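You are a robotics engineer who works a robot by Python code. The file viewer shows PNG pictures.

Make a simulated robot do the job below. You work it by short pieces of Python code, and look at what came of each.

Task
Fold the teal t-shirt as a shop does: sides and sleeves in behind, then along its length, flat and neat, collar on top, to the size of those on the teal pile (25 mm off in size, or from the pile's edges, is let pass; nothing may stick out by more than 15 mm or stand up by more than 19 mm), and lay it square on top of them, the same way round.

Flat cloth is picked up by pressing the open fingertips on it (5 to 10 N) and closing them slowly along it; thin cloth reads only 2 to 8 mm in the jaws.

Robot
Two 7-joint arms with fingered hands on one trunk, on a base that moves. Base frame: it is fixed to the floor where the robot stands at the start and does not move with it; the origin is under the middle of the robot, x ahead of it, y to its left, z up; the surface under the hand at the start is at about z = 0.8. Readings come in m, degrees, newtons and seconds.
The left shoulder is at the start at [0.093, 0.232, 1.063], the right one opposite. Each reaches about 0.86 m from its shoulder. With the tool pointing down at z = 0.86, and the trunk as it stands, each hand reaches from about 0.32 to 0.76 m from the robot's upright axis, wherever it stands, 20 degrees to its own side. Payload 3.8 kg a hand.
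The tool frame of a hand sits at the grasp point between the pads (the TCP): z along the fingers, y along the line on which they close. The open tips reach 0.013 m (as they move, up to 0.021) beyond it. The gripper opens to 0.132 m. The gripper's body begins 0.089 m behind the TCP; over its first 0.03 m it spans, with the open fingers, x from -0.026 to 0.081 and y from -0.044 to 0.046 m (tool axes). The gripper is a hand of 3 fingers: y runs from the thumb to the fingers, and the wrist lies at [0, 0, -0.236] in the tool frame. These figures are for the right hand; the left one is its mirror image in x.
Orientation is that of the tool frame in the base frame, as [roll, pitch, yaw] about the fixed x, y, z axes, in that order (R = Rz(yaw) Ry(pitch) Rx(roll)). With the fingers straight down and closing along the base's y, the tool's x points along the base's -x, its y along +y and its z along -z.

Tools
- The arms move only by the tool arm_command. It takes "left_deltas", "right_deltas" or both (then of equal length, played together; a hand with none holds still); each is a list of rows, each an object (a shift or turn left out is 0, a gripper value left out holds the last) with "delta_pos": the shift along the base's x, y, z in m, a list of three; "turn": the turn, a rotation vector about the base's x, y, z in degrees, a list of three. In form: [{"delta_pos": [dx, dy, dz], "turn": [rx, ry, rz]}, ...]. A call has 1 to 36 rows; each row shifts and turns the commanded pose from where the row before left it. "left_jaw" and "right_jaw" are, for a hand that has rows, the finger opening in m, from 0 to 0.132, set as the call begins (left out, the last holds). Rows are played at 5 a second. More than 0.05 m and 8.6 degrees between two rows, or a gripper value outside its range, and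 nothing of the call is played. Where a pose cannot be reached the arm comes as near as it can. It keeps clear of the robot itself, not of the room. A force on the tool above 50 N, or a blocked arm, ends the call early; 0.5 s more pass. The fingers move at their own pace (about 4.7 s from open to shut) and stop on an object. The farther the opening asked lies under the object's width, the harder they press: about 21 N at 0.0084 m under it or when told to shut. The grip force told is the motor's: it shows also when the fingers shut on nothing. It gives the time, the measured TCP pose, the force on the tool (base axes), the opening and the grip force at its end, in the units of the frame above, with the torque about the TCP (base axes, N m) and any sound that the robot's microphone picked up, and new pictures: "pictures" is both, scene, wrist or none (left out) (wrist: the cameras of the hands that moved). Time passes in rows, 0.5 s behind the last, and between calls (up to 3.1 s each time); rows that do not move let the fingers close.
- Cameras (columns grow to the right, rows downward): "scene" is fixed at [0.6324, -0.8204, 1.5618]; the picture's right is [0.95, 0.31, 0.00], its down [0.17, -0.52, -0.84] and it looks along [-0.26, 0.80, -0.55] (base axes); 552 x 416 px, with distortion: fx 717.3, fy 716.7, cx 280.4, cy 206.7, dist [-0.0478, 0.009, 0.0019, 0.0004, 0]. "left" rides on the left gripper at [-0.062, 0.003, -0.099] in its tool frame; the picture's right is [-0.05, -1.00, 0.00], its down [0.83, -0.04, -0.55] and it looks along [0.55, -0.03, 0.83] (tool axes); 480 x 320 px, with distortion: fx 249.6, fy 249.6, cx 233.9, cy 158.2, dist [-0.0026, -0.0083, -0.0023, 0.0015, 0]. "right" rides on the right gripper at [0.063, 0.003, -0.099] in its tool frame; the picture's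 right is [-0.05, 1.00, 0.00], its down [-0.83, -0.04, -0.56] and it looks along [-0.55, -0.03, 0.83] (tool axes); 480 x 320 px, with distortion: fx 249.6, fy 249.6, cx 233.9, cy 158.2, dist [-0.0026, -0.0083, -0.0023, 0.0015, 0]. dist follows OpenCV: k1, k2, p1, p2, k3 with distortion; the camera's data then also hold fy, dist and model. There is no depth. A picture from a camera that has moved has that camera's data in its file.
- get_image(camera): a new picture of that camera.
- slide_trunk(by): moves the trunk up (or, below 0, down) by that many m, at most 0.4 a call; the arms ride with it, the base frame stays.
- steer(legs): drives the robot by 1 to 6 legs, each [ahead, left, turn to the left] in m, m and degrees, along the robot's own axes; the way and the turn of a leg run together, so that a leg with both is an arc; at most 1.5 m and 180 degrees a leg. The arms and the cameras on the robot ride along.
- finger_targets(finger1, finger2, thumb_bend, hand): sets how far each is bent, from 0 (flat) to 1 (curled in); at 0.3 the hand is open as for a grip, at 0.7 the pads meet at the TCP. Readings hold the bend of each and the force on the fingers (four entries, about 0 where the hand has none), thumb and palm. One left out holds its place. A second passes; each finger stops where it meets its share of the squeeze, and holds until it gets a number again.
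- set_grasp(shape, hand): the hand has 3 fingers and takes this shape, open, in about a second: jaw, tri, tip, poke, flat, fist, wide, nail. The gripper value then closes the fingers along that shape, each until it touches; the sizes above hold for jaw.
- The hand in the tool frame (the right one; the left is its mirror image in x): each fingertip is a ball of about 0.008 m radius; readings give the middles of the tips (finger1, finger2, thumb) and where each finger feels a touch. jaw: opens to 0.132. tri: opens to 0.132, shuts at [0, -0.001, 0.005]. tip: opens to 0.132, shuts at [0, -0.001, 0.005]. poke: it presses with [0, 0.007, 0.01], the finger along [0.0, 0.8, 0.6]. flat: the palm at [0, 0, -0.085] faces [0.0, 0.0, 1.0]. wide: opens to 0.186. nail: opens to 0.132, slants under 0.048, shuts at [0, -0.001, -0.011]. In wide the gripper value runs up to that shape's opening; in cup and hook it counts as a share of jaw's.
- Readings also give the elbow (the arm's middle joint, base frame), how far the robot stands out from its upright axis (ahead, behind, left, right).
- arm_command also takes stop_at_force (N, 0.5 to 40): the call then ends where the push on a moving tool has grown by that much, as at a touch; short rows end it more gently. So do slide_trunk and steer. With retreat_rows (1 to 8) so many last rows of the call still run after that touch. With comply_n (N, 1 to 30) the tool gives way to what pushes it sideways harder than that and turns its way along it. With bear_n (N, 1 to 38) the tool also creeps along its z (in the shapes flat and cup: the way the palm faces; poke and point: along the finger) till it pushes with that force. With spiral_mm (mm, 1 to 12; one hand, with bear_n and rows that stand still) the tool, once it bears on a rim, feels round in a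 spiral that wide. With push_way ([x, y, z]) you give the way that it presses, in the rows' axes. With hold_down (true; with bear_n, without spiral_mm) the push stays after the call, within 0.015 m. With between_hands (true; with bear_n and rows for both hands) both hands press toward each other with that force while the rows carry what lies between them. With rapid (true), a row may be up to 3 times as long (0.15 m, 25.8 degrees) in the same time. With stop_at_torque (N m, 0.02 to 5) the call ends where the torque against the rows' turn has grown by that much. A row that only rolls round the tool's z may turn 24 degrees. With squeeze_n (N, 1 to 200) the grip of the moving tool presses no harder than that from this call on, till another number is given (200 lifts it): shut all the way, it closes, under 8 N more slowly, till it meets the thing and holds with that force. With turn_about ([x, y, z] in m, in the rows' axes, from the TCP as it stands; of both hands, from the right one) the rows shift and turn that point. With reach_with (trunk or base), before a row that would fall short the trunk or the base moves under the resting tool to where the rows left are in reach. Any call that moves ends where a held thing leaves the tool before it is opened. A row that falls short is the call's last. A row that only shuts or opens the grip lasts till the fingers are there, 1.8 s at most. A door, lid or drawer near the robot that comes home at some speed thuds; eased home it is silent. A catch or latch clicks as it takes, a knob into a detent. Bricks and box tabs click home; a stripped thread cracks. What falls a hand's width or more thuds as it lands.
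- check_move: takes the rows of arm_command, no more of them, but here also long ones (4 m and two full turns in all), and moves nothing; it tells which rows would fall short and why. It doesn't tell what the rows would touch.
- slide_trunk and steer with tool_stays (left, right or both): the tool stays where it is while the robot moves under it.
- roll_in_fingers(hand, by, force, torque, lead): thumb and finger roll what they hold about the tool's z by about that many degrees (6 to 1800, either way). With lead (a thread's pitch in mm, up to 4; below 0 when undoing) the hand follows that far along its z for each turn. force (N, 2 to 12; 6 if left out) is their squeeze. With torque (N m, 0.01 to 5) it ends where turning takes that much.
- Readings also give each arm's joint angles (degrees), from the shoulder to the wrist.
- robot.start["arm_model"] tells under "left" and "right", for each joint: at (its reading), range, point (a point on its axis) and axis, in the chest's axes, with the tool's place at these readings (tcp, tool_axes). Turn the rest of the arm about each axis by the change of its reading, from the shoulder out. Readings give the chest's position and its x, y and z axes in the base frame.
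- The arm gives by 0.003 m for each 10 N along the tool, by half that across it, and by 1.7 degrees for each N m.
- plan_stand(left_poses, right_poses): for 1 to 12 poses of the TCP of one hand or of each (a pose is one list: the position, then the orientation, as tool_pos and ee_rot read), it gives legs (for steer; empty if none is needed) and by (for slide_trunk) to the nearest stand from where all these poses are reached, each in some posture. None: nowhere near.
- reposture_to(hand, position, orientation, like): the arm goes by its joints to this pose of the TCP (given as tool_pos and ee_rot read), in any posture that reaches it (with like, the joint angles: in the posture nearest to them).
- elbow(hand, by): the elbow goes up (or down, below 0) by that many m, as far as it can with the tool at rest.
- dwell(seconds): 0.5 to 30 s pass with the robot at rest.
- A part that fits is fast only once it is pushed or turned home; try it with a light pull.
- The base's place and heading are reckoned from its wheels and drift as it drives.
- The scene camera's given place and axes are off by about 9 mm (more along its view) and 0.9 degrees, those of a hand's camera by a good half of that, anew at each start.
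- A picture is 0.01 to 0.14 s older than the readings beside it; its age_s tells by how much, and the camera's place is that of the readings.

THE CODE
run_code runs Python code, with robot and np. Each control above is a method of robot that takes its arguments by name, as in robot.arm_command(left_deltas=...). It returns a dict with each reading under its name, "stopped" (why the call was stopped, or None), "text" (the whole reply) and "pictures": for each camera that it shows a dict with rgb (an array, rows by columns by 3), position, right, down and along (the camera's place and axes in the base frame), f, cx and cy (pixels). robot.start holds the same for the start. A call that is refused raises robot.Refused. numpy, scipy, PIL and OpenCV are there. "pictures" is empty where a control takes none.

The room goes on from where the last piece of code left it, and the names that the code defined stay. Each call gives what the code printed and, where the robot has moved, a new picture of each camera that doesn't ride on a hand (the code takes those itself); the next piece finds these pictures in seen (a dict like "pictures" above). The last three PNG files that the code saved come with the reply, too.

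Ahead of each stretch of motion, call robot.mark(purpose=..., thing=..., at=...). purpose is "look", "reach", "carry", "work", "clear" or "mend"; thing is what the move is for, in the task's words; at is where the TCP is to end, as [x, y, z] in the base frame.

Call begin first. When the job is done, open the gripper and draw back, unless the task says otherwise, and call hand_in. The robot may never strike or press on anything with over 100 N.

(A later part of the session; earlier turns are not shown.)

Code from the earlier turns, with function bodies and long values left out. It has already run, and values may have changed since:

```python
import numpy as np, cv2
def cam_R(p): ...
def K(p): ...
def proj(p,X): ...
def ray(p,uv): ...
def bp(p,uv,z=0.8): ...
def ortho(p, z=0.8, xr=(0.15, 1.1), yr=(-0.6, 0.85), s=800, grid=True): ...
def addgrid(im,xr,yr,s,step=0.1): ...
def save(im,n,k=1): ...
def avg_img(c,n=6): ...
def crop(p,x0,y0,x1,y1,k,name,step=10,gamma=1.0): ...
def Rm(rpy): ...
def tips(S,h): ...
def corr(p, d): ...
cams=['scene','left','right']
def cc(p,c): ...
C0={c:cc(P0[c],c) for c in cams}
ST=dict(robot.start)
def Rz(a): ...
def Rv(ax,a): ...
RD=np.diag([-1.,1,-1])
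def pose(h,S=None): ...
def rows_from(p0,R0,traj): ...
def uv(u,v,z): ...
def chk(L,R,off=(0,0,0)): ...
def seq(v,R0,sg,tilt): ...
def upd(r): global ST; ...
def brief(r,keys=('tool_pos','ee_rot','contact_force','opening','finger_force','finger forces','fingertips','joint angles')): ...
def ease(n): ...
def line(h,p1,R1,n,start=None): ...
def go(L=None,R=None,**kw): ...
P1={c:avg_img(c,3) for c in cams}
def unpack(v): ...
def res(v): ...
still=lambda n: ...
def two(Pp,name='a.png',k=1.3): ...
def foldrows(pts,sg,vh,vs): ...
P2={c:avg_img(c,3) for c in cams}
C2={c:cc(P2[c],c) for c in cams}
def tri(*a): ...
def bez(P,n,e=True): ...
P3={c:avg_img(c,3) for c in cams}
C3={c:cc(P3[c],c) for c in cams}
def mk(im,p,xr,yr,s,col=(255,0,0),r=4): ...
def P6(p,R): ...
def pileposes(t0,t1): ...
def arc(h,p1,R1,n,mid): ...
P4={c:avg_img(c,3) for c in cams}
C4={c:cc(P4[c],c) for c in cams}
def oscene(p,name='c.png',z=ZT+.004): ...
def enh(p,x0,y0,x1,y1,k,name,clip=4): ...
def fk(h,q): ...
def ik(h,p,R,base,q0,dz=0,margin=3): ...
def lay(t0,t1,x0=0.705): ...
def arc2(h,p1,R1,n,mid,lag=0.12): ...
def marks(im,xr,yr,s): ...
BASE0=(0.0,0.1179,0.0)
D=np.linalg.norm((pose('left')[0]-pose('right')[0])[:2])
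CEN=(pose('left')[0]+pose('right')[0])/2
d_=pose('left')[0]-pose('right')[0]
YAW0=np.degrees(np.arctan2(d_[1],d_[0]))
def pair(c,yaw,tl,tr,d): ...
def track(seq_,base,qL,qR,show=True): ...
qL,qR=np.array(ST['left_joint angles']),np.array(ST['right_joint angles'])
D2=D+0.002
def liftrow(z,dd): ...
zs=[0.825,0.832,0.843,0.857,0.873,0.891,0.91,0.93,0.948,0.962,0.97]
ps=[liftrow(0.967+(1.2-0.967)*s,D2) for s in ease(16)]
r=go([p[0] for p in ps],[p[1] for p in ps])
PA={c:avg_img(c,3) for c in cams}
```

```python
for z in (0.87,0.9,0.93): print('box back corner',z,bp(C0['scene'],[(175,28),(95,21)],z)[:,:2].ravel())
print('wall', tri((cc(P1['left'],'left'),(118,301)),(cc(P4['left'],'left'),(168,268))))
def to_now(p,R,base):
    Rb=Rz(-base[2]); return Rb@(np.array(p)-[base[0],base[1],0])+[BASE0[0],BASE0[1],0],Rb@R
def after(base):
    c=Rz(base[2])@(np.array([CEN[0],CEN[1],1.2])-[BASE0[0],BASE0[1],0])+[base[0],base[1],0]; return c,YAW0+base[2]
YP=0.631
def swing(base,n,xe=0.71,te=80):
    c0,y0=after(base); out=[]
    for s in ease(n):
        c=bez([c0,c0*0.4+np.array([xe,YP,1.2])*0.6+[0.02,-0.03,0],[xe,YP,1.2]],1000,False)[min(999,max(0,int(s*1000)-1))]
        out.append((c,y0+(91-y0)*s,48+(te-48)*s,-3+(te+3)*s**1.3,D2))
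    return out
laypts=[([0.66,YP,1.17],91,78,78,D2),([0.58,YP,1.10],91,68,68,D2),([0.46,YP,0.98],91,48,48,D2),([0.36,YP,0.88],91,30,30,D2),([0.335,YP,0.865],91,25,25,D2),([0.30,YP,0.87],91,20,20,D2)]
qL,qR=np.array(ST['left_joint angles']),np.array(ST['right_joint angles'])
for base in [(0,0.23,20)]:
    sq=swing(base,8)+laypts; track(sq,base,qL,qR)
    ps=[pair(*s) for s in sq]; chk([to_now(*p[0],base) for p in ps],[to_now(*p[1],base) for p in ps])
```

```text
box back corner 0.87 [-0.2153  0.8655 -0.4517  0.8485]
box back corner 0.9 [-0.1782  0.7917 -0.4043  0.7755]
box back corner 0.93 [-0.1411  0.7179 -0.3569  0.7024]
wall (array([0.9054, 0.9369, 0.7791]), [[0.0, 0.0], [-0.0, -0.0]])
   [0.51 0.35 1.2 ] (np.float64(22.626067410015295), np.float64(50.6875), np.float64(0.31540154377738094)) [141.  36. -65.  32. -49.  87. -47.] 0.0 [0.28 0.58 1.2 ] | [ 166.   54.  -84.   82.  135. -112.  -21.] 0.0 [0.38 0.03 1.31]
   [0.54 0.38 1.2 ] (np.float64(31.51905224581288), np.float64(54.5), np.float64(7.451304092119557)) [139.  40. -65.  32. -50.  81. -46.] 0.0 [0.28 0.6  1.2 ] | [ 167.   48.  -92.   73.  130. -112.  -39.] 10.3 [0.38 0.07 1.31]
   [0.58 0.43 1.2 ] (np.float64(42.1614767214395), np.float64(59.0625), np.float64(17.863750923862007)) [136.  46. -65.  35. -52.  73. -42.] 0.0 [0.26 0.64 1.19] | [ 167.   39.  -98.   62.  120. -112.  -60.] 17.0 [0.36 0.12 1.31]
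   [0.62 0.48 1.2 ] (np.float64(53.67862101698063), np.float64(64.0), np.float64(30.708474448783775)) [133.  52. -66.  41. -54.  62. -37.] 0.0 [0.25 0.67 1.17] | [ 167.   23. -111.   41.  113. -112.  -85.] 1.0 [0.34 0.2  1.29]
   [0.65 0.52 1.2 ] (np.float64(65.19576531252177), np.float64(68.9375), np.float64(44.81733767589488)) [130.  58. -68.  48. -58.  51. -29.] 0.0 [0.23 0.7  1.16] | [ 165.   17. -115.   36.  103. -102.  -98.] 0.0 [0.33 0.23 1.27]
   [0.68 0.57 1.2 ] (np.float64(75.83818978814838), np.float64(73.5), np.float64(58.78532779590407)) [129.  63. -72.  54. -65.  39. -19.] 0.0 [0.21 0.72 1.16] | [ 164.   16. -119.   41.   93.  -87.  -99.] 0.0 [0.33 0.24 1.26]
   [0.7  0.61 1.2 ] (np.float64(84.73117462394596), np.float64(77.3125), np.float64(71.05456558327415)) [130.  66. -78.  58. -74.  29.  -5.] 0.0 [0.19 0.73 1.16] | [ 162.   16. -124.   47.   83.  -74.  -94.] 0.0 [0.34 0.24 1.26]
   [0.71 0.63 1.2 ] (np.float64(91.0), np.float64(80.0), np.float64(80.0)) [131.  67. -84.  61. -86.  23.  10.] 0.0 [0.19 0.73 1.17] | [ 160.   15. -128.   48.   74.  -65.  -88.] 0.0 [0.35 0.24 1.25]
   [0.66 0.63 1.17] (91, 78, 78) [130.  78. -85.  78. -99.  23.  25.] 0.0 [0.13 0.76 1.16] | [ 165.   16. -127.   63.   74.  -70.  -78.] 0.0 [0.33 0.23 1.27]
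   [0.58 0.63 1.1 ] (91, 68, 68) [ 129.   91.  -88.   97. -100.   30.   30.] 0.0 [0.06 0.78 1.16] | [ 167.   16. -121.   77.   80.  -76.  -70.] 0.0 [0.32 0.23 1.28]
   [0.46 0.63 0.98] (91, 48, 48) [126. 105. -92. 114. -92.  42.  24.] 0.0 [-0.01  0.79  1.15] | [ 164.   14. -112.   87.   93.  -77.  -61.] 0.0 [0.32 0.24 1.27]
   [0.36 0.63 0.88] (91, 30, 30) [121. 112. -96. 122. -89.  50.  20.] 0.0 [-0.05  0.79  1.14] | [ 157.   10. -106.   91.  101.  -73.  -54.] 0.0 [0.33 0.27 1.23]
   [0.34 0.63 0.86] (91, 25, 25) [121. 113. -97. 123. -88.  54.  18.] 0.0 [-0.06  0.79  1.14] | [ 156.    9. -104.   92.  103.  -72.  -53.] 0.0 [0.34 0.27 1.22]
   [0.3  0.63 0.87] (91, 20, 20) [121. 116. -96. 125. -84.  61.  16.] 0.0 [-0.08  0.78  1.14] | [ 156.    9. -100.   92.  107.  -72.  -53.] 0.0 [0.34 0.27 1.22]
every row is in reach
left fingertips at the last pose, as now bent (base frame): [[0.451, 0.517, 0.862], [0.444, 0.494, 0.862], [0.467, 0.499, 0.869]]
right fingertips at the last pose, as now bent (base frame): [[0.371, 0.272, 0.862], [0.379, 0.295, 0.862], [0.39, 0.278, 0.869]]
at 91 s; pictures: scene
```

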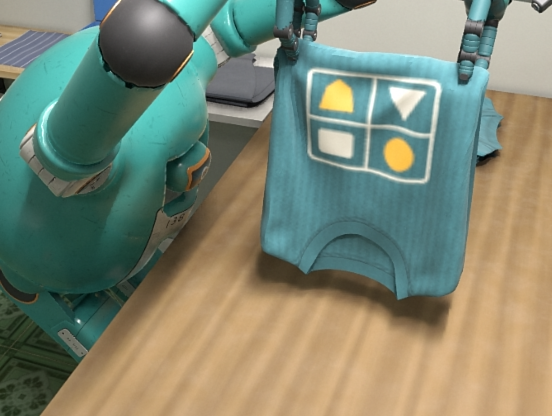

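```python
def swing(c0,y0,n,xe=0.71,te=80,pw=2.4,yw=0.85,YE=91):
    out=[]; c0=np.array(c0); ce=np.array([xe,YP,1.2]); cm=c0*0.5+ce*0.5+[-0.01,0.01,0]
    for s in ease(n):
        c=(1-s)**2*c0+2*s*(1-s)*cm+s*s*ce
        sy=1-(1-s)**(1/yw); st=s**pw*(1+1.0*(1-s))
        out.append((c,y0+(YE-y0)*sy,48+(te-48)*s,-3+(te+3)*st,D2))
    return out
base=(0,0.23,20); c0,y0=after(base)
for pw,yw,te in [(2.4,.85,78),(2.8,0.75,75)]:
    sq=swing(c0,y0,14,te=te,pw=pw,yw=yw); track(sq,base,qL,qR)
    ps=[pair(*s) for s in sq]; chk([to_now(*p[0],base) for p in ps],[to_now(*p[1],base) for p in ps])
```

```text
[0.49 0.34 1.2 ] (np.float64(20.119042208927628), np.float64(49.29008746355685), np.float64(-2.916733529111682)) [141.  36. -65.  37. -49.  87. -46.] 0.0 [0.28 0.58 1.21] | [ 162.   57.  -77.   87.  135. -111.  -13.] 0.0 [0.39 0.02 1.3 ]
   [0.5  0.35 1.2 ] (np.float64(24.983631586222895), np.float64(50.97376093294461), np.float64(-2.3998193253548825)) [140.  41. -65.  41. -50.  83. -43.] 0.0 [0.27 0.61 1.2 ] | [ 162.   55.  -79.   83.  134. -112.  -21.] 0.0 [0.39 0.03 1.3 ]
   [0.52 0.38 1.2 ] (np.float64(30.72584856815672), np.float64(52.98542274052478), np.float64(-0.9990542699658218)) [138.  46. -65.  45. -51.  79. -39.] 0.0 [0.26 0.63 1.2 ] | [ 164.   52.  -84.   77.  133. -112.  -32.] 0.0 [0.39 0.05 1.3 ]
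   [0.53 0.4  1.2 ] (np.float64(37.119225693060315), np.float64(55.25947521865889), np.float64(1.7270450860392632)) [136.  50. -66.  50. -52.  74. -36.] 0.0 [0.25 0.66 1.19] | [ 167.   48.  -92.   70.  133. -112.  -46.] 0.0 [0.38 0.07 1.31]
   [0.55 0.43 1.2 ] (np.float64(43.93859583825552), np.float64(57.73032069970846), np.float64(6.1008936178273725)) [135.  55. -66.  53. -54.  68. -32.] 0.0 [0.23 0.68 1.18] | [ 167.   43.  -96.   63.  130. -112.  -58.] 4.0 [0.37 0.1  1.31]
   [0.57 0.45 1.2 ] (np.float64(50.96251447361567), np.float64(60.332361516034986), np.float64(12.240786642359145)) [133.  59. -67.  57. -56.  63. -28.] 0.0 [0.22 0.7  1.18] | [ 167.   37. -100.   55.  124. -112.  -71.] 5.8 [0.36 0.13 1.31]
   [0.59 0.48 1.2 ] (np.float64(57.97561477305639), np.float64(63.0), np.float64(20.019945353876675)) [132.  62. -68.  60. -59.  57. -24.] 0.0 [0.21 0.71 1.17] | [ 167.   28. -106.   43.  119. -112.  -86.] 0.4 [0.35 0.18 1.3 ]
   [0.61 0.51 1.2 ] (np.float64(64.77099676430403), np.float64(65.667638483965), np.float64(29.075516549134882)) [131.  65. -70.  62. -62.  51. -19.] 0.0 [0.19 0.72 1.17] | [ 166.   22. -109.   37.  112. -108.  -97.] 0.0 [0.34 0.2  1.29]
   [0.63 0.54 1.2 ] (np.float64(71.15274266014006), np.float64(68.26967930029154), np.float64(38.862709067478214)) [131.  67. -72.  63. -66.  45. -14.] 0.0 [0.19 0.73 1.17] | [ 165.   19. -112.   37.  106. -100. -102.] 0.0 [0.33 0.22 1.28]
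   [0.65 0.56 1.2 ] (np.float64(76.93862970536105), np.float64(70.74052478134111), np.float64(48.74050282506031)) [131.  68. -74.  64. -71.  40.  -8.] 0.0 [0.18 0.73 1.17] | [ 165.   19. -115.   41.  100.  -91. -103.] 0.0 [0.34 0.22 1.28]
   [0.67 0.58 1.2 ] (np.float64(81.9630092595163), np.float64(73.01457725947522), np.float64(58.06937587687815)) [131.  69. -77.  64. -76.  36.  -2.] 0.0 [0.18 0.73 1.17] | [ 164.   18. -118.   45.   93.  -83. -101.] 0.0 [0.34 0.22 1.27]
   [0.69 0.6  1.2 ] (np.float64(86.07928043092784), np.float64(75.0262390670554), np.float64(66.29895912978537)) [131.  68. -79.  63. -80.  32.   3.] 0.0 [0.18 0.73 1.17] | [ 163.   18. -121.   47.   86.  -75.  -98.] 0.0 [0.34 0.23 1.27]
   [0.7  0.62 1.2 ] (np.float64(89.15779418586222), np.float64(76.70991253644314), np.float64(73.02492783865124)) [131.  68. -81.  61. -84.  29.   6.] 0.0 [0.18 0.73 1.17] | [ 161.   16. -124.   48.   80.  -69.  -94.] 0.0 [0.35 0.23 1.26]
   [0.71 0.63 1.2 ] (np.float64(91.0), np.float64(78.0), np.float64(78.0)) [131.  66. -81.  59. -85.  27.   7.] 0.0 [0.19 0.73 1.17] | [ 160.   15. -127.   46.   76.  -65.  -91.] 0.0 [0.35 0.24 1.24]
every row is in reach
left fingertips at the last pose, as now bent (base frame): [[0.848, 0.373, 1.187], [0.84, 0.35, 1.188], [0.848, 0.36, 1.208]]
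right fingertips at the last pose, as now bent (base frame): [[0.765, 0.129, 1.19], [0.773, 0.152, 1.19], [0.772, 0.14, 1.208]]
   [0.49 0.34 1.2 ] (np.float64(20.606077771610295), np.float64(49.161078717201164), np.float64(-2.9772239240626663)) [141.  37. -65.  38. -49.  86. -45.] 0.0 [0.28 0.58 1.21] | [ 162.   57.  -77.   87.  135. -111.  -14.] 0.0 [0.39 0.02 1.29]
   [0.5  0.35 1.2 ] (np.float64(26.055832077719806), np.float64(50.67638483965015), np.float64(-2.7707203500614104)) [140.  42. -65.  43. -50.  82. -41.] 0.0 [0.27 0.61 1.2 ] | [ 162.   55.  -78.   83.  134. -112.  -22.] 0.0 [0.4  0.03 1.29]
   [0.52 0.38 1.2 ] (np.float64(32.4198838413831), np.float64(52.4868804664723), np.float64(-2.0601096560580867)) [138.  47. -66.  48. -52.  77. -37.] 0.0 [0.26 0.64 1.2 ] | [ 163.   53.  -83.   78.  133. -112.  -34.] 0.0 [0.39 0.04 1.3 ]
   [0.53 0.4  1.2 ] (np.float64(39.410658835809876), np.float64(54.533527696793), np.float64(-0.4194462026976389)) [137.  52. -67.  53. -53.  72. -32.] 0.0 [0.24 0.66 1.19] | [ 165.   49.  -89.   70.  133. -112.  -47.] 0.0 [0.38 0.06 1.31]
   [0.55 0.43 1.2 ] (np.float64(46.74573065652858), np.float64(56.75728862973761), np.float64(2.5859363339786787)) [135.  57. -68.  57. -56.  67. -28.] 0.0 [0.23 0.68 1.19] | [ 167.   44.  -97.   61.  132. -112.  -63.] 0.0 [0.37 0.09 1.31]
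   [0.57 0.45 1.2 ] (np.float64(54.15340646131216), np.float64(59.09912536443149), np.float64(7.284589555193923)) [134.  61. -69.  61. -59.  61. -23.] 0.0 [0.21 0.7  1.18] | [ 167.   37. -103.   51.  129. -112.  -77.] 1.2 [0.36 0.13 1.31]
   [0.59 0.48 1.2 ] (np.float64(61.37800187072561), np.float64(61.5), np.float64(13.799713441831639)) [134.  64. -71.  64. -62.  56. -17.] 0.0 [0.2  0.71 1.18] | [ 166.   29. -108.   39.  124. -112.  -92.] 0.0 [0.35 0.17 1.3 ]
   [0.61 0.51 1.2 ] (np.float64(68.18497225690372), np.float64(63.90087463556851), np.float64(21.992295238281656)) [133.  67. -73.  65. -66.  50. -12.] 0.0 [0.19 0.72 1.18] | [ 164.   21. -111.   29.  118. -109. -105.] 0.0 [0.34 0.21 1.28]
   [0.63 0.54 1.2 ] (np.float64(74.36604417165856), np.float64(66.24271137026238), np.float64(31.46094339277529)) [133.  68. -75.  66. -71.  46.  -6.] 0.0 [0.18 0.73 1.18] | [ 163.   17. -114.   25.  113. -102. -113.] 0.0 [0.34 0.23 1.27]
   [0.65 0.56 1.2 ] (np.float64(79.7444607309899), np.float64(68.466472303207), np.float64(41.597644359156114)) [133.  69. -77.  66. -75.  42.  -1.] 0.0 [0.18 0.73 1.18] | [ 163.   17. -116.   30.  107.  -92. -113.] 0.0 [0.34 0.23 1.27]
   [0.67 0.58 1.2 ] (np.float64(84.18035148146043), np.float64(70.5131195335277), np.float64(51.684195921794824)) [133.  69. -79.  65. -79.  38.   3.] 0.0 [0.18 0.73 1.18] | [ 163.   17. -119.   37.  101.  -82. -110.] 0.0 [0.34 0.23 1.27]
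   [0.69 0.6  1.2 ] (np.float64(87.57573468307078), np.float64(72.32361516034985), np.float64(61.00325172171115)) [133.  68. -80.  62. -82.  36.   6.] 0.0 [0.18 0.73 1.17] | [ 163.   17. -122.   42.   95.  -74. -105.] 0.0 [0.34 0.23 1.26]
   [0.7  0.62 1.2 ] (np.float64(89.87543418351706), np.float64(73.83892128279884), np.float64(68.93327712837416)) [132.  67. -80.  59. -84.  33.   6.] 0.0 [0.19 0.73 1.17] | [ 162.   16. -126.   44.   88.  -68. -100.] 0.0 [0.34 0.24 1.25]
   [0.71 0.63 1.2 ] (np.float64(91.0), np.float64(75.0), np.float64(75.0)) [132.  65. -80.  56. -83.  32.   4.] 0.0 [0.2  0.72 1.17] | [ 160.   14. -129.   43.   83.  -64.  -95.] 0.0 [0.34 0.25 1.24]
every row is in reach
left fingertips at the last pose, as now bent (base frame): [[0.847, 0.373, 1.187], [0.84, 0.35, 1.187], [0.849, 0.36, 1.208]]
right fingertips at the last pose, as now bent (base frame): [[0.765, 0.129, 1.19], [0.773, 0.152, 1.19], [0.772, 0.139, 1.208]]
at 96 s; pictures: scene
```

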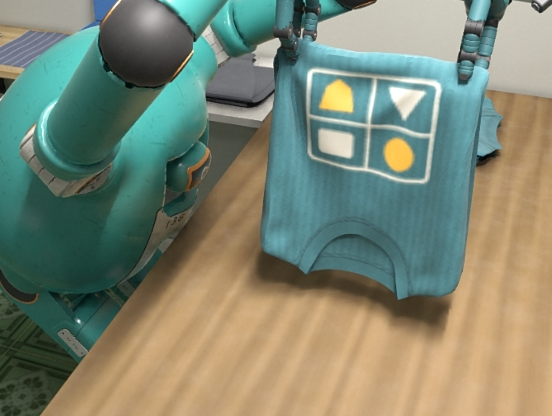

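```python
print(tri((C3['right'],(461,263)),(C2['scene'],(176,220))))
crop(P2['right'],300,60,480,320,3,'a.png',gamma=0.7); crop(P3['right'],400,190,480,320,6,'b.png',gamma=0.7)
# trunk outline at table height, as seen from the scene camera
for q in [(160,240),(140,268),(120,286),(100,291),(196,205)]: print(q,[bp(C2['scene'],q,z)[0][:2].round(3).tolist() for z in (0.76,0.8,0.84)])
```

```text
(array([0.147 , 0.0809, 0.8361]), [[-0.5, 1.5], [-0.9, 1.0]])
(160, 240) [[0.095, 0.112], [0.122, 0.065], [0.149, 0.018]]
(140, 268) [[0.098, 0.027], [0.125, -0.016], [0.151, -0.058]]
(120, 286) [[0.088, -0.027], [0.115, -0.067], [0.143, -0.107]]
(100, 291) [[0.062, -0.05], [0.091, -0.089], [0.119, -0.127]]
(196, 205) [[0.112, 0.239], [0.138, 0.186], [0.164, 0.133]]
at 96 s; pictures: a.png, b.png
```

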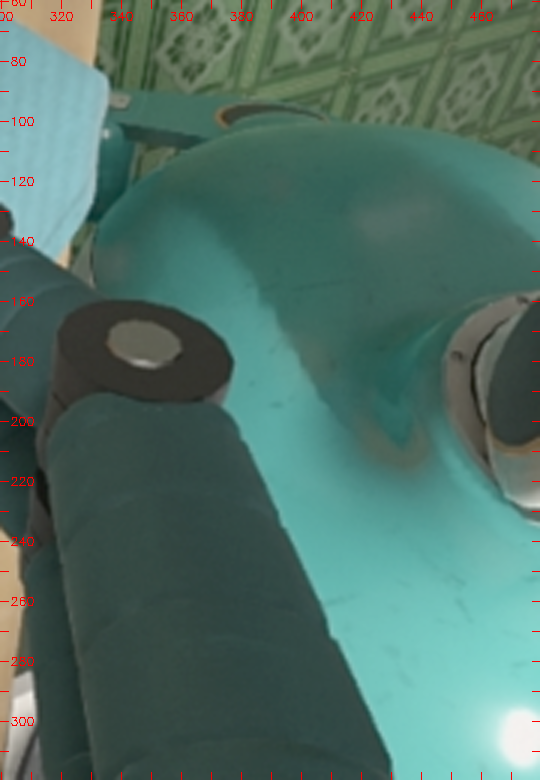

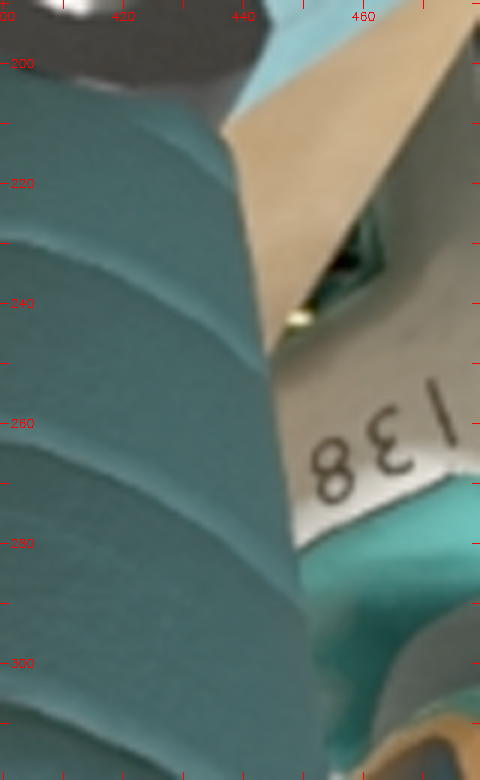

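```python
for base in [(-0.036,0.24,20),(-0.03,0.25,16)]:
    c0,y0=after(base); sq=swing(c0,y0,8,te=78,pw=2.6,yw=0.75,xe=0.70)+laypts; track(sq,base,qL,qR)
    ps=[pair(*s) for s in sq]; chk([to_now(*p[0],base) for p in ps],[to_now(*p[1],base) for p in ps])
```

```text
[0.46 0.36 1.2 ] (np.float64(24.596416019182158), np.float64(50.51953125), np.float64(-2.752371771230684)) [140.  40. -65.  41. -50.  83. -42.] 0.0 [0.24 0.61 1.2 ] | [ 162.   56.  -78.   84.  134. -112.  -20.] 0.0 [0.36 0.04 1.29]
   [0.49 0.4  1.2 ] (np.float64(35.85477066105139), np.float64(54.09375), np.float64(-0.6922557960159068)) [137.  49. -66.  49. -52.  74. -35.] 0.0 [0.22 0.66 1.19] | [ 165.   51.  -88.   74.  133. -112.  -42.] 0.0 [0.35 0.06 1.3 ]
   [0.53 0.44 1.2 ] (np.float64(48.60114395461794), np.float64(58.37109375), np.float64(5.466951308235629)) [135.  56. -68.  56. -56.  64. -27.] 0.0 [0.19 0.69 1.18] | [ 167.   42. -100.   59.  130. -112.  -68.] 1.8 [0.33 0.11 1.31]
   [0.57 0.49 1.2 ] (np.float64(61.37800187072561), np.float64(63.0), np.float64(17.040026394863332)) [133.  62. -70.  61. -62.  54. -18.] 0.0 [0.17 0.72 1.18] | [ 165.   29. -106.   39.  119. -112.  -93.] 0.0 [0.32 0.18 1.29]
   [0.61 0.53 1.2 ] (np.float64(72.88970943632762), np.float64(67.62890625), np.float64(33.17836029884337)) [133.  65. -74.  64. -70.  44.  -9.] 0.0 [0.16 0.73 1.18] | [ 163.   21. -111.   31.  108. -102. -109.] 0.0 [0.31 0.22 1.27]
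   [0.64 0.57 1.2 ] (np.float64(82.08737743005861), np.float64(71.90625), np.float64(51.00205608645737)) [133.  66. -78.  62. -78.  36.   1.] 0.0 [0.16 0.73 1.17] | [ 162.   20. -116.   39.   98.  -85. -109.] 0.0 [0.31 0.23 1.27]
   [0.68 0.61 1.2 ] (np.float64(88.25472616707864), np.float64(75.48046875), np.float64(66.89651675989565)) [132.  64. -80.  58. -83.  31.   6.] 0.0 [0.17 0.73 1.17] | [ 160.   19. -122.   44.   85.  -70. -101.] 0.0 [0.32 0.23 1.26]
   [0.7  0.63 1.2 ] (np.float64(91.0), np.float64(78.0), np.float64(78.0)) [131.  60. -80.  50. -82.  28.   2.] 0.0 [0.18 0.72 1.16] | [ 157.   15. -127.   42.   76.  -62.  -94.] 0.0 [0.32 0.25 1.23]
   [0.66 0.63 1.17] (91, 78, 78) [128.  71. -82.  69. -97.  24.  21.] 0.0 [0.13 0.75 1.16] | [ 162.   17. -128.   59.   73.  -66.  -81.] 0.0 [0.31 0.24 1.26]
   [0.58 0.63 1.1 ] (91, 68, 68) [ 127.   85.  -85.   90. -101.   31.   30.] 0.0 [0.06 0.79 1.15] | [ 165.   18. -124.   75.   80.  -72.  -73.] 0.0 [0.3  0.23 1.28]
   [0.46 0.63 0.98] (91, 48, 48) [124.  98. -89. 109. -94.  42.  27.] 0.0 [-0.01  0.8   1.15] | [ 164.   17. -115.   87.   93.  -74.  -63.] 0.0 [0.3  0.24 1.27]
   [0.36 0.63 0.88] (91, 30, 30) [120. 105. -94. 118. -91.  51.  23.] 0.0 [-0.05  0.8   1.14] | [ 157.   13. -109.   92.  100.  -70.  -57.] 0.0 [0.31 0.26 1.23]
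   [0.34 0.63 0.86] (91, 25, 25) [119. 106. -95. 119. -89.  54.  22.] 0.0 [-0.05  0.8   1.14] | [ 155.   13. -108.   92.  103.  -69.  -57.] 0.0 [0.32 0.26 1.23]
   [0.3  0.63 0.87] (91, 20, 20) [120. 109. -94. 122. -85.  61.  20.] 0.0 [-0.07  0.8   1.14] | [ 155.   13. -104.   93.  107.  -69.  -57.] 0.0 [0.32 0.26 1.23]
every row is in reach
left fingertips at the last pose, as now bent (base frame): [[0.481, 0.495, 0.862], [0.475, 0.472, 0.862], [0.497, 0.477, 0.869]]
right fingertips at the last pose, as now bent (base frame): [[0.401, 0.251, 0.862], [0.409, 0.274, 0.862], [0.421, 0.257, 0.869]]
   [0.47 0.34 1.2 ] (np.float64(21.037941718914183), np.float64(50.51953125), np.float64(-2.752371771230684)) [140.  42. -65.  43. -50.  82. -41.] 0.0 [0.27 0.61 1.2 ] | [ 162.   56.  -77.   84.  134. -112.  -20.] 0.0 [0.35 0.02 1.29]
   [0.5  0.38 1.2 ] (np.float64(32.899615688667396), np.float64(54.09375), np.float64(-0.6922557960159068)) [137.  51. -66.  53. -53.  73. -33.] 0.0 [0.24 0.66 1.19] | [ 164.   50.  -87.   74.  133. -112.  -42.] 0.0 [0.34 0.05 1.3 ]
   [0.54 0.42 1.2 ] (np.float64(46.32904912850378), np.float64(58.37109375), np.float64(5.466951308235629)) [134.  61. -68.  62. -57.  63. -24.] 0.0 [0.21 0.71 1.18] | [ 167.   41.  -99.   58.  130. -112.  -68.] 1.6 [0.33 0.1  1.31]
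   [0.57 0.47 1.2 ] (np.float64(59.79060081875741), np.float64(63.0), np.float64(17.040026394863332)) [133.  68. -70.  68. -64.  53. -14.] 0.0 [0.18 0.73 1.18] | [ 165.   27. -104.   38.  119. -112.  -94.] 0.0 [0.32 0.18 1.29]
   [0.61 0.52 1.2 ] (np.float64(71.91920453767894), np.float64(67.62890625), np.float64(33.17836029884337)) [132.  72. -74.  71. -73.  44.  -3.] 0.0 [0.17 0.75 1.18] | [ 163.   17. -110.   28.  109. -102. -111.] 0.0 [0.3  0.23 1.27]
   [0.65 0.57 1.2 ] (np.float64(81.60976257161533), np.float64(71.90625), np.float64(51.00205608645737)) [132.  73. -78.  71. -83.  37.   8.] 0.0 [0.16 0.75 1.17] | [ 162.   16. -115.   36.   99.  -84. -110.] 0.0 [0.31 0.23 1.26]
   [0.68 0.61 1.2 ] (np.float64(88.10761081883976), np.float64(75.48046875), np.float64(66.89651675989565)) [132.  72. -80.  67. -91.  32.  15.] 0.0 [0.17 0.75 1.17] | [ 161.   15. -120.   42.   87.  -69. -103.] 0.0 [0.31 0.24 1.25]
   [0.7  0.63 1.2 ] (np.float64(91.0), np.float64(78.0), np.float64(78.0)) [130.  70. -80.  62. -92.  28.  14.] 0.0 [0.18 0.74 1.16] | [ 157.   11. -126.   39.   77.  -61.  -96.] 0.0 [0.32 0.25 1.23]
   [0.66 0.63 1.17] (91, 78, 78) [ 127.   79.  -81.   78. -105.   26.   29.] 0.0 [0.14 0.78 1.15] | [ 162.   14. -127.   56.   74.  -65.  -82.] 0.0 [0.31 0.24 1.25]
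   [0.58 0.63 1.1 ] (91, 68, 68) [ 125.   92.  -83.   97. -105.   33.   34.] 0.0 [0.07 0.8  1.15] | [ 167.   15. -123.   73.   81.  -70.  -73.] 0.0 [0.29 0.23 1.28]
   [0.46 0.63 0.98] (91, 48, 48) [121. 106. -87. 115. -96.  43.  29.] 0.0 [-0.01  0.81  1.14] | [ 165.   14. -114.   86.   93.  -72.  -64.] 0.0 [0.29 0.24 1.27]
   [0.36 0.63 0.88] (91, 30, 30) [116. 113. -92. 123. -92.  51.  25.] 0.0 [-0.05  0.81  1.14] | [ 159.   10. -108.   91.  101.  -69.  -58.] 0.0 [0.3  0.26 1.24]
   [0.34 0.63 0.86] (91, 25, 25) [116. 114. -92. 124. -90.  54.  24.] 0.0 [-0.05  0.81  1.14] | [ 157.   10. -107.   92.  104.  -68.  -58.] 0.0 [0.31 0.26 1.23]
   [0.3  0.63 0.87] (91, 20, 20) [117. 117. -91. 127. -86.  61.  21.] 0.0 [-0.07  0.81  1.14] | [ 157.   10. -103.   92.  108.  -68.  -58.] 0.0 [0.31 0.26 1.23]
every row is in reach
left fingertips at the last pose, as now bent (base frame): [[0.446, 0.52, 0.862], [0.44, 0.496, 0.862], [0.462, 0.503, 0.869]]
right fingertips at the last pose, as now bent (base frame): [[0.382, 0.271, 0.862], [0.389, 0.294, 0.862], [0.402, 0.278, 0.869]]
at 103 s; pictures: scene
```

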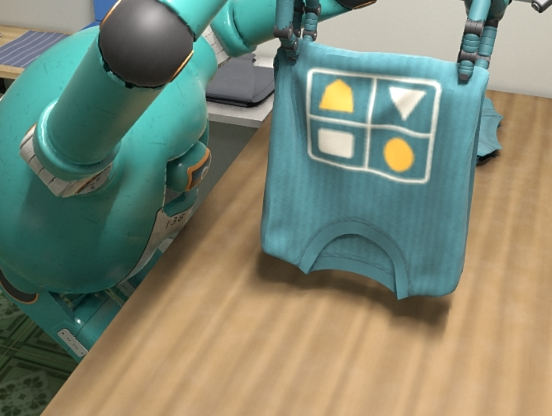

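```python
robot.mark(purpose='carry',thing='teal t-shirt, to the teal pile',at=[0.335,0.747,0.865])
r=upd(robot.steer(legs=[[-0.015,0.127,20]])); brief(r); print(r['chest axes'],r['stands out'])
```

```text
t 105.2 stopped None base [-0.036, 0.2372, 20.4] chest [0.0077, 0.2566, 1.0499]
  left tool_pos [0.5545, 0.3695, 1.1997]; ee_rot [-131.4, -0.2, -163.1]; contact_force [0.1, -0.3, -0.3]; opening 0.0062; finger_force 20.9; finger forces [0.0, 0.0, 0.1, 0.1, 0.0, 0.0]; fingertips [[-0.0122, 0.0136, 0.004], [0.012, 0.0124, 0.0037], [-0.0001, -0.009, 0.0038]]; joint angles [142.5, 33.1, -64.6, 33.4, -48.5, 89.2, -47.9]
  right tool_pos [0.3313, 0.3021, 1.199]; ee_rot [177.1, 0.3, -163.1]; contact_force [0.0, -0.2, -0.8]; opening 0.002; finger_force 20.7; finger forces [0.0, 0.1, 0.0, 0.0, 0.0, 0.0]; fingertips [[0.0119, 0.0077, 0.0055], [-0.012, 0.009, 0.0048], [0.0, -0.0088, 0.0045]]; joint angles [163.5, 58.4, -77.1, 90.0, 136.9, -110.2, -7.8]
[[0.8192, 0.3063, -0.4849], [-0.3504, 0.9366, -0.0003], [0.4541, 0.1702, 0.8746]] [0.69, 0.28, 0.3, 0.41]
at 106 s; pictures: scene
```

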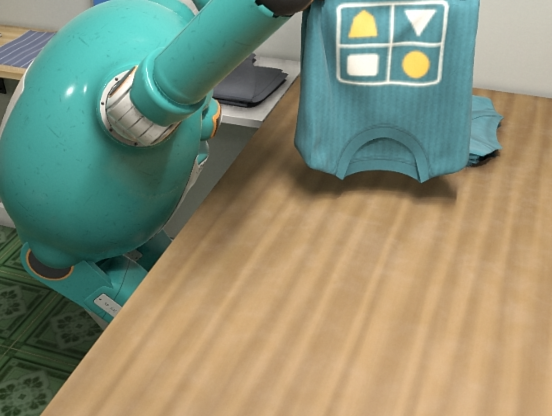

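```python
PB={c:avg_img(c,2) for c in cams}; CB={c:cc(PB[c],c) for c in cams}
c0=(pose('left')[0]+pose('right')[0])/2; d_=pose('left')[0]-pose('right')[0]; y0=np.degrees(np.arctan2(d_[1],d_[0])); print(c0,y0,np.linalg.norm(d_))
nrm=Rz(y0)@np.array([0,-1.,0])
for off in (0.0,0.02,0.04):
    for q in [(340,180),(421,182),(307,164),(463,167)]:
        d=ray(CB['scene'],q)[0]; o=CB['scene']['position']; t=((c0+off*nrm-o)@nrm)/(d@nrm); X=o+t*d; print(off,q,X,(X-c0)@(Rz(y0)@np.array([1.,0,0])))
two(PB)
sq=swing(c0,y0,30,te=78,pw=2.7,yw=0.75,xe=0.70); ps=[pair(*s) for s in sq]; chk([p[0] for p in ps],[p[1] for p in ps])
rw=rows_from(*pose('right'),[p[1] for p in ps]); print(max(np.linalg.norm(x['turn']) for x in rw),max(np.linalg.norm(x['delta_pos']) for x in rw))
```

```text
[0.4429 0.3358 1.1993] 16.80281056185987 0.23315550604693
0.0 (340, 180) [0.3824 0.3175 0.8263] -0.0631782399850774
0.0 (421, 182) [0.5314 0.3625 0.825 ] 0.09241050867248844
0.0 (307, 164) [0.3209 0.299  0.8609] -0.12740265071278511
0.0 (463, 167) [0.6037 0.3844 0.8603] 0.16798582644323226
0.02 (340, 180) [0.3868 0.298  0.8389] -0.06468994087656801
0.02 (421, 182) [0.5331 0.3422 0.8376] 0.08823501335748345
0.02 (307, 164) [0.3263 0.2797 0.8729] -0.12781478220336426
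0.02 (463, 167) [0.6043 0.3636 0.8723] 0.1625164258055736
0.04 (340, 180) [0.3911 0.2784 0.8515] -0.06620164176805868
0.04 (421, 182) [0.5349 0.3218 0.8502] 0.08405951804247835
0.04 (307, 164) [0.3317 0.2604 0.8849] -0.12822691369394343
0.04 (463, 167) [0.6048 0.3429 0.8843] 0.1570470251679149
every row is in reach
left fingertips at the last pose, as now bent (base frame): [[0.699, 0.759, 1.186], [0.699, 0.735, 1.187], [0.704, 0.747, 1.207]]
right fingertips at the last pose, as now bent (base frame): [[0.706, 0.502, 1.191], [0.705, 0.526, 1.19], [0.708, 0.514, 1.207]]
5.485657167871042 0.019121000949309398
at 112 s; pictures: scene, a.png
```

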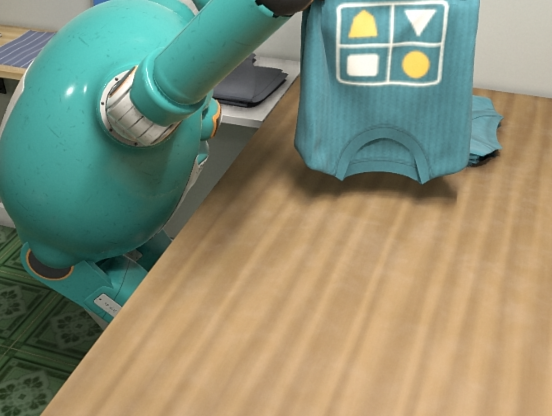

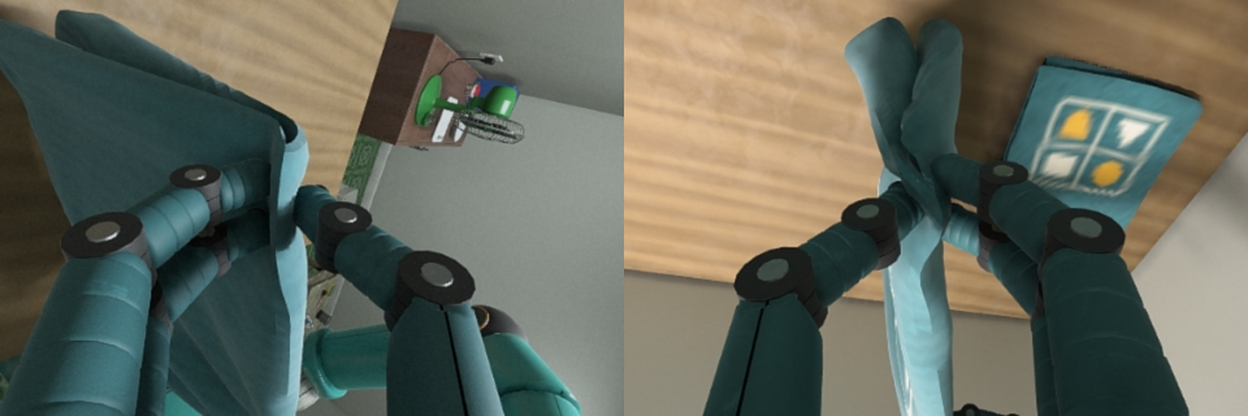

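```python
r=go([p[0] for p in ps],[p[1] for p in ps]); brief(r); print(r['left_elbow'],r['right_elbow'])
PC={c:avg_img(c,3) for c in cams}; CC={c:cc(PC[c],c) for c in cams}; two(PC); crop(PC['scene'],300,0,552,210,4.5,'b.png')
```

```text
t 122.4 stopped None base [-0.0361, 0.2374, 20.4] chest [0.0077, 0.2565, 1.0502]
  left tool_pos [0.6976, 0.7476, 1.1982]; ee_rot [-102.2, -0.1, -89.1]; contact_force [-0.1, 0.1, -0.4]; opening 0.006; finger_force 21.2; finger forces [0.0, 0.1, 0.0, 0.0, 0.1, 0.0]; fingertips [[-0.0122, 0.0136, 0.004], [0.012, 0.0124, 0.0037], [-0.0001, -0.0085, 0.0033]]; joint angles [130.1, 59.1, -78.3, 49.4, -82.5, 28.5, 1.6]
  right tool_pos [0.7032, 0.5136, 1.1997]; ee_rot [-102.1, -0.1, -88.8]; contact_force [-2.0, -1.0, -2.6]; opening 0.0018; finger_force 21.2; finger forces [0.1, 0.0, 0.0, 0.2, 0.0, 0.0]; fingertips [[0.0121, 0.0076, 0.0041], [-0.0118, 0.0065, 0.0035], [0.0, -0.0088, 0.0045]]; joint angles [155.0, 18.4, -119.4, 44.1, 68.1, -65.5, -94.4]
[0.182, 0.714, 1.1601] [0.3369, 0.2421, 1.2309]
at 124 s; pictures: scene, a.png, b.png
```

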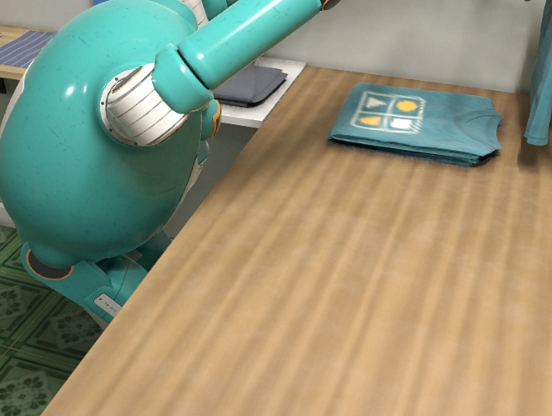

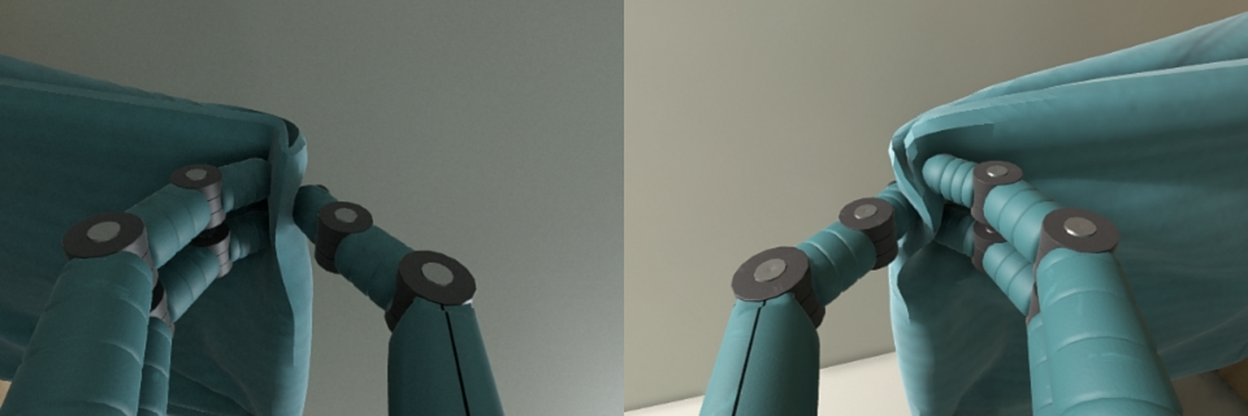

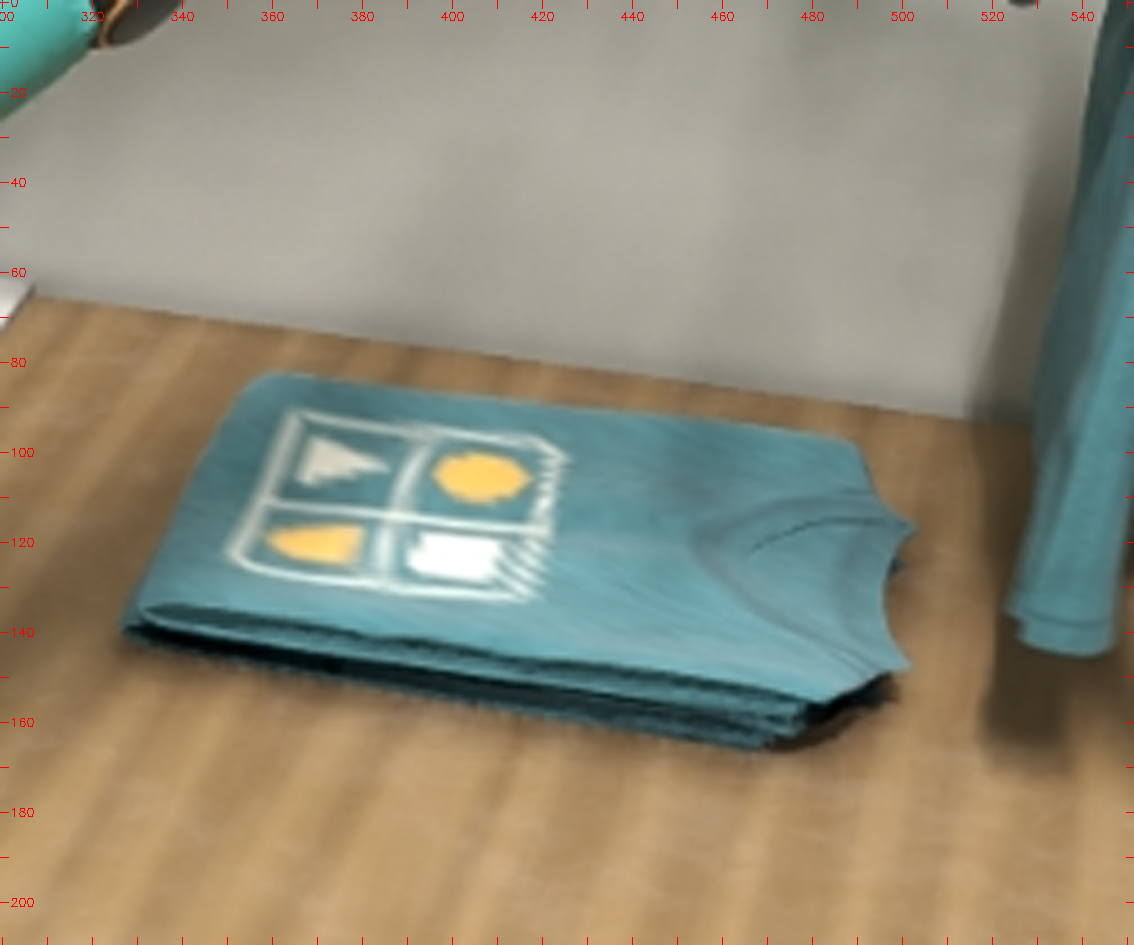

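```python
xr3=(0.25,0.75); yr3=(0.42,0.85)
a=ortho(CB['right'],0.835,xr3,yr3,1400); b=ortho(CC['scene'],0.835,xr3,yr3,1400); c=ortho(C3['left'],0.835,xr3,yr3,1400); d=ortho(C4['left'],0.835,xr3,yr3,1400)
save(np.hstack([a,b]),'a.png'); save(np.hstack([c,d]),'b.png')
for q in [(535,145),(524,135),(546,143)]:
    dd=ray(CC['scene'],q)[0]; o=CC['scene']['position']; print(q,o+dd*(0.49-o[1])/dd[1])
```

```text
(535, 145) [0.7299 0.49   0.8749]
(524, 135) [0.7056 0.49   0.8928]
(546, 143) [0.7491 0.49   0.8829]
at 124 s; pictures: a.png, b.png
```

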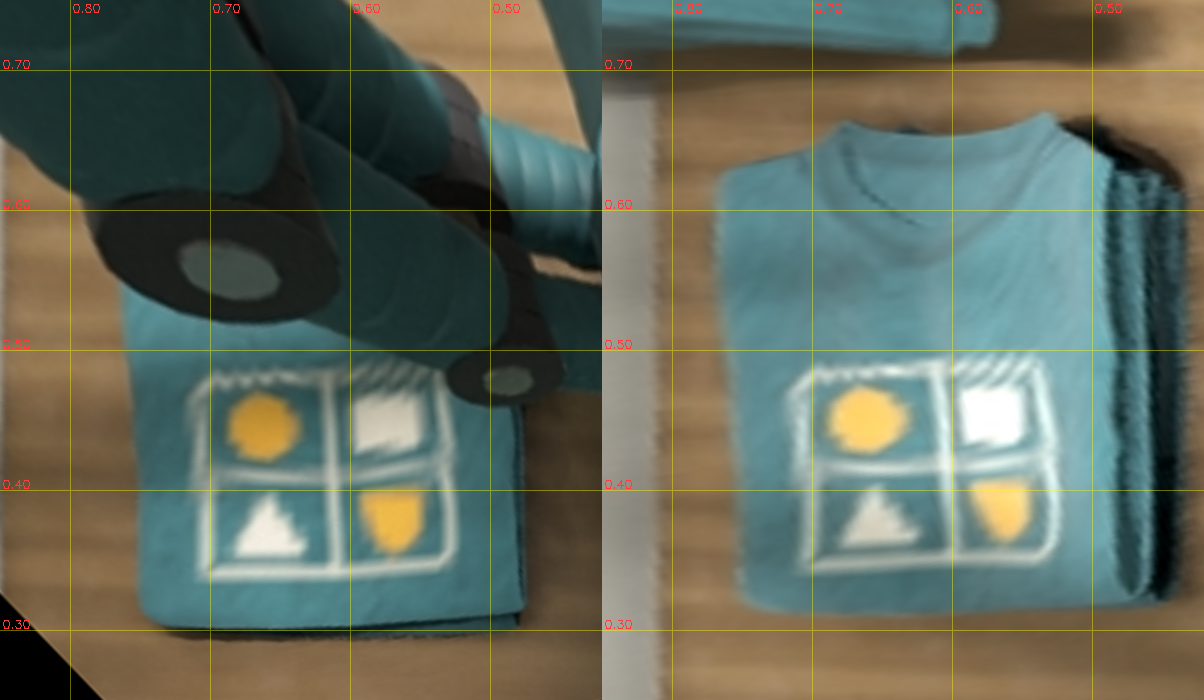

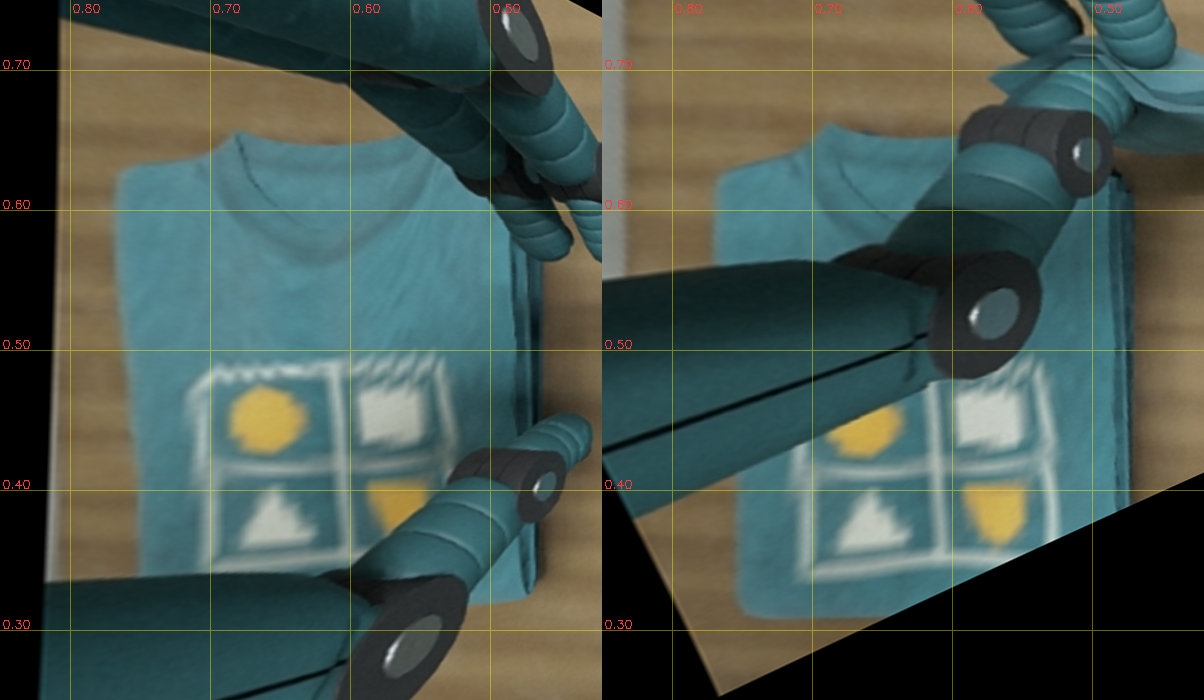

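```python
from scipy.interpolate import PchipInterpolator
YW=91.5
def yc(x): return 0.6215+(x-0.331)*np.tan(np.radians(1.5))
def layrows(keys,n,e=True):
    keys=np.array(keys,float); s=np.r_[0,np.cumsum(np.linalg.norm(np.diff(keys[:,:2],axis=0),axis=1))]; f=PchipInterpolator(s/s[-1],keys)
    return [pair([x,yc(x),z],YW,t,t,D2) for x,z,t in f(ease(n))]
k1=[(0.70,1.199,78),(0.688,1.172,77),(0.662,1.152,75),(0.63,1.137,72),(0.56,1.073,63),(0.49,1.008,53)]
k2=[(0.49,1.008,53),(0.375,0.902,34),(0.352,0.879,28),(0.340,0.870,25)]
ps=layrows(k1,20); ps2=layrows(k2,14); chk([p[0] for p in ps+ps2],[p[1] for p in ps+ps2])
robot.mark(purpose='carry',thing='teal t-shirt, lay it on the teal pile, collar on top',at=[0.328,0.738,0.868])
r=go([p[0] for p in ps],[p[1] for p in ps]); brief(r); print(r['left_elbow'],r['right_elbow'])
PD={c:avg_img(c,3) for c in cams}; CD={c:cc(PD[c],c) for c in cams}; two(PD); crop(PD['scene'],300,0,552,210,4.5,'b.png')
```

```text
every row is in reach
left fingertips at the last pose, as now bent (base frame): [[0.327, 0.75, 0.862], [0.329, 0.726, 0.862], [0.346, 0.738, 0.871]]
right fingertips at the last pose, as now bent (base frame): [[0.338, 0.493, 0.864], [0.337, 0.517, 0.863], [0.352, 0.506, 0.87]]
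t 128.0 stopped None base [-0.0361, 0.2374, 20.4] chest [0.0077, 0.2566, 1.0494]
  left tool_pos [0.4866, 0.7419, 1.0084]; ee_rot [-126.9, 0.0, -88.4]; contact_force [0.0, 0.2, 0.0]; opening 0.0058; finger_force 21.0; finger forces [0.1, 0.1, 0.0, 0.0, 0.0, 0.0]; fingertips [[-0.0127, 0.0138, 0.0055], [0.012, 0.0124, 0.0037], [-0.0001, -0.0085, 0.0033]]; joint angles [129.6, 94.5, -93.3, 106.3, -97.8, 38.8, 31.3]
  right tool_pos [0.4926, 0.509, 1.0081]; ee_rot [-126.8, 0.1, -88.7]; contact_force [-1.7, -1.0, -1.3]; opening 0.0016; finger_force 20.4; finger forces [0.0, 0.0, 0.1, 0.1, 0.0, 0.0]; fingertips [[0.012, 0.0063, 0.0053], [-0.011, 0.0084, 0.0044], [0.0, -0.0088, 0.0045]]; joint angles [153.3, 23.5, -102.3, 87.6, 75.8, -87.8, -66.2]
[0.005, 0.7991, 1.154] [0.3512, 0.222, 1.2348]
at 128 s; pictures: scene, a.png, b.png
```

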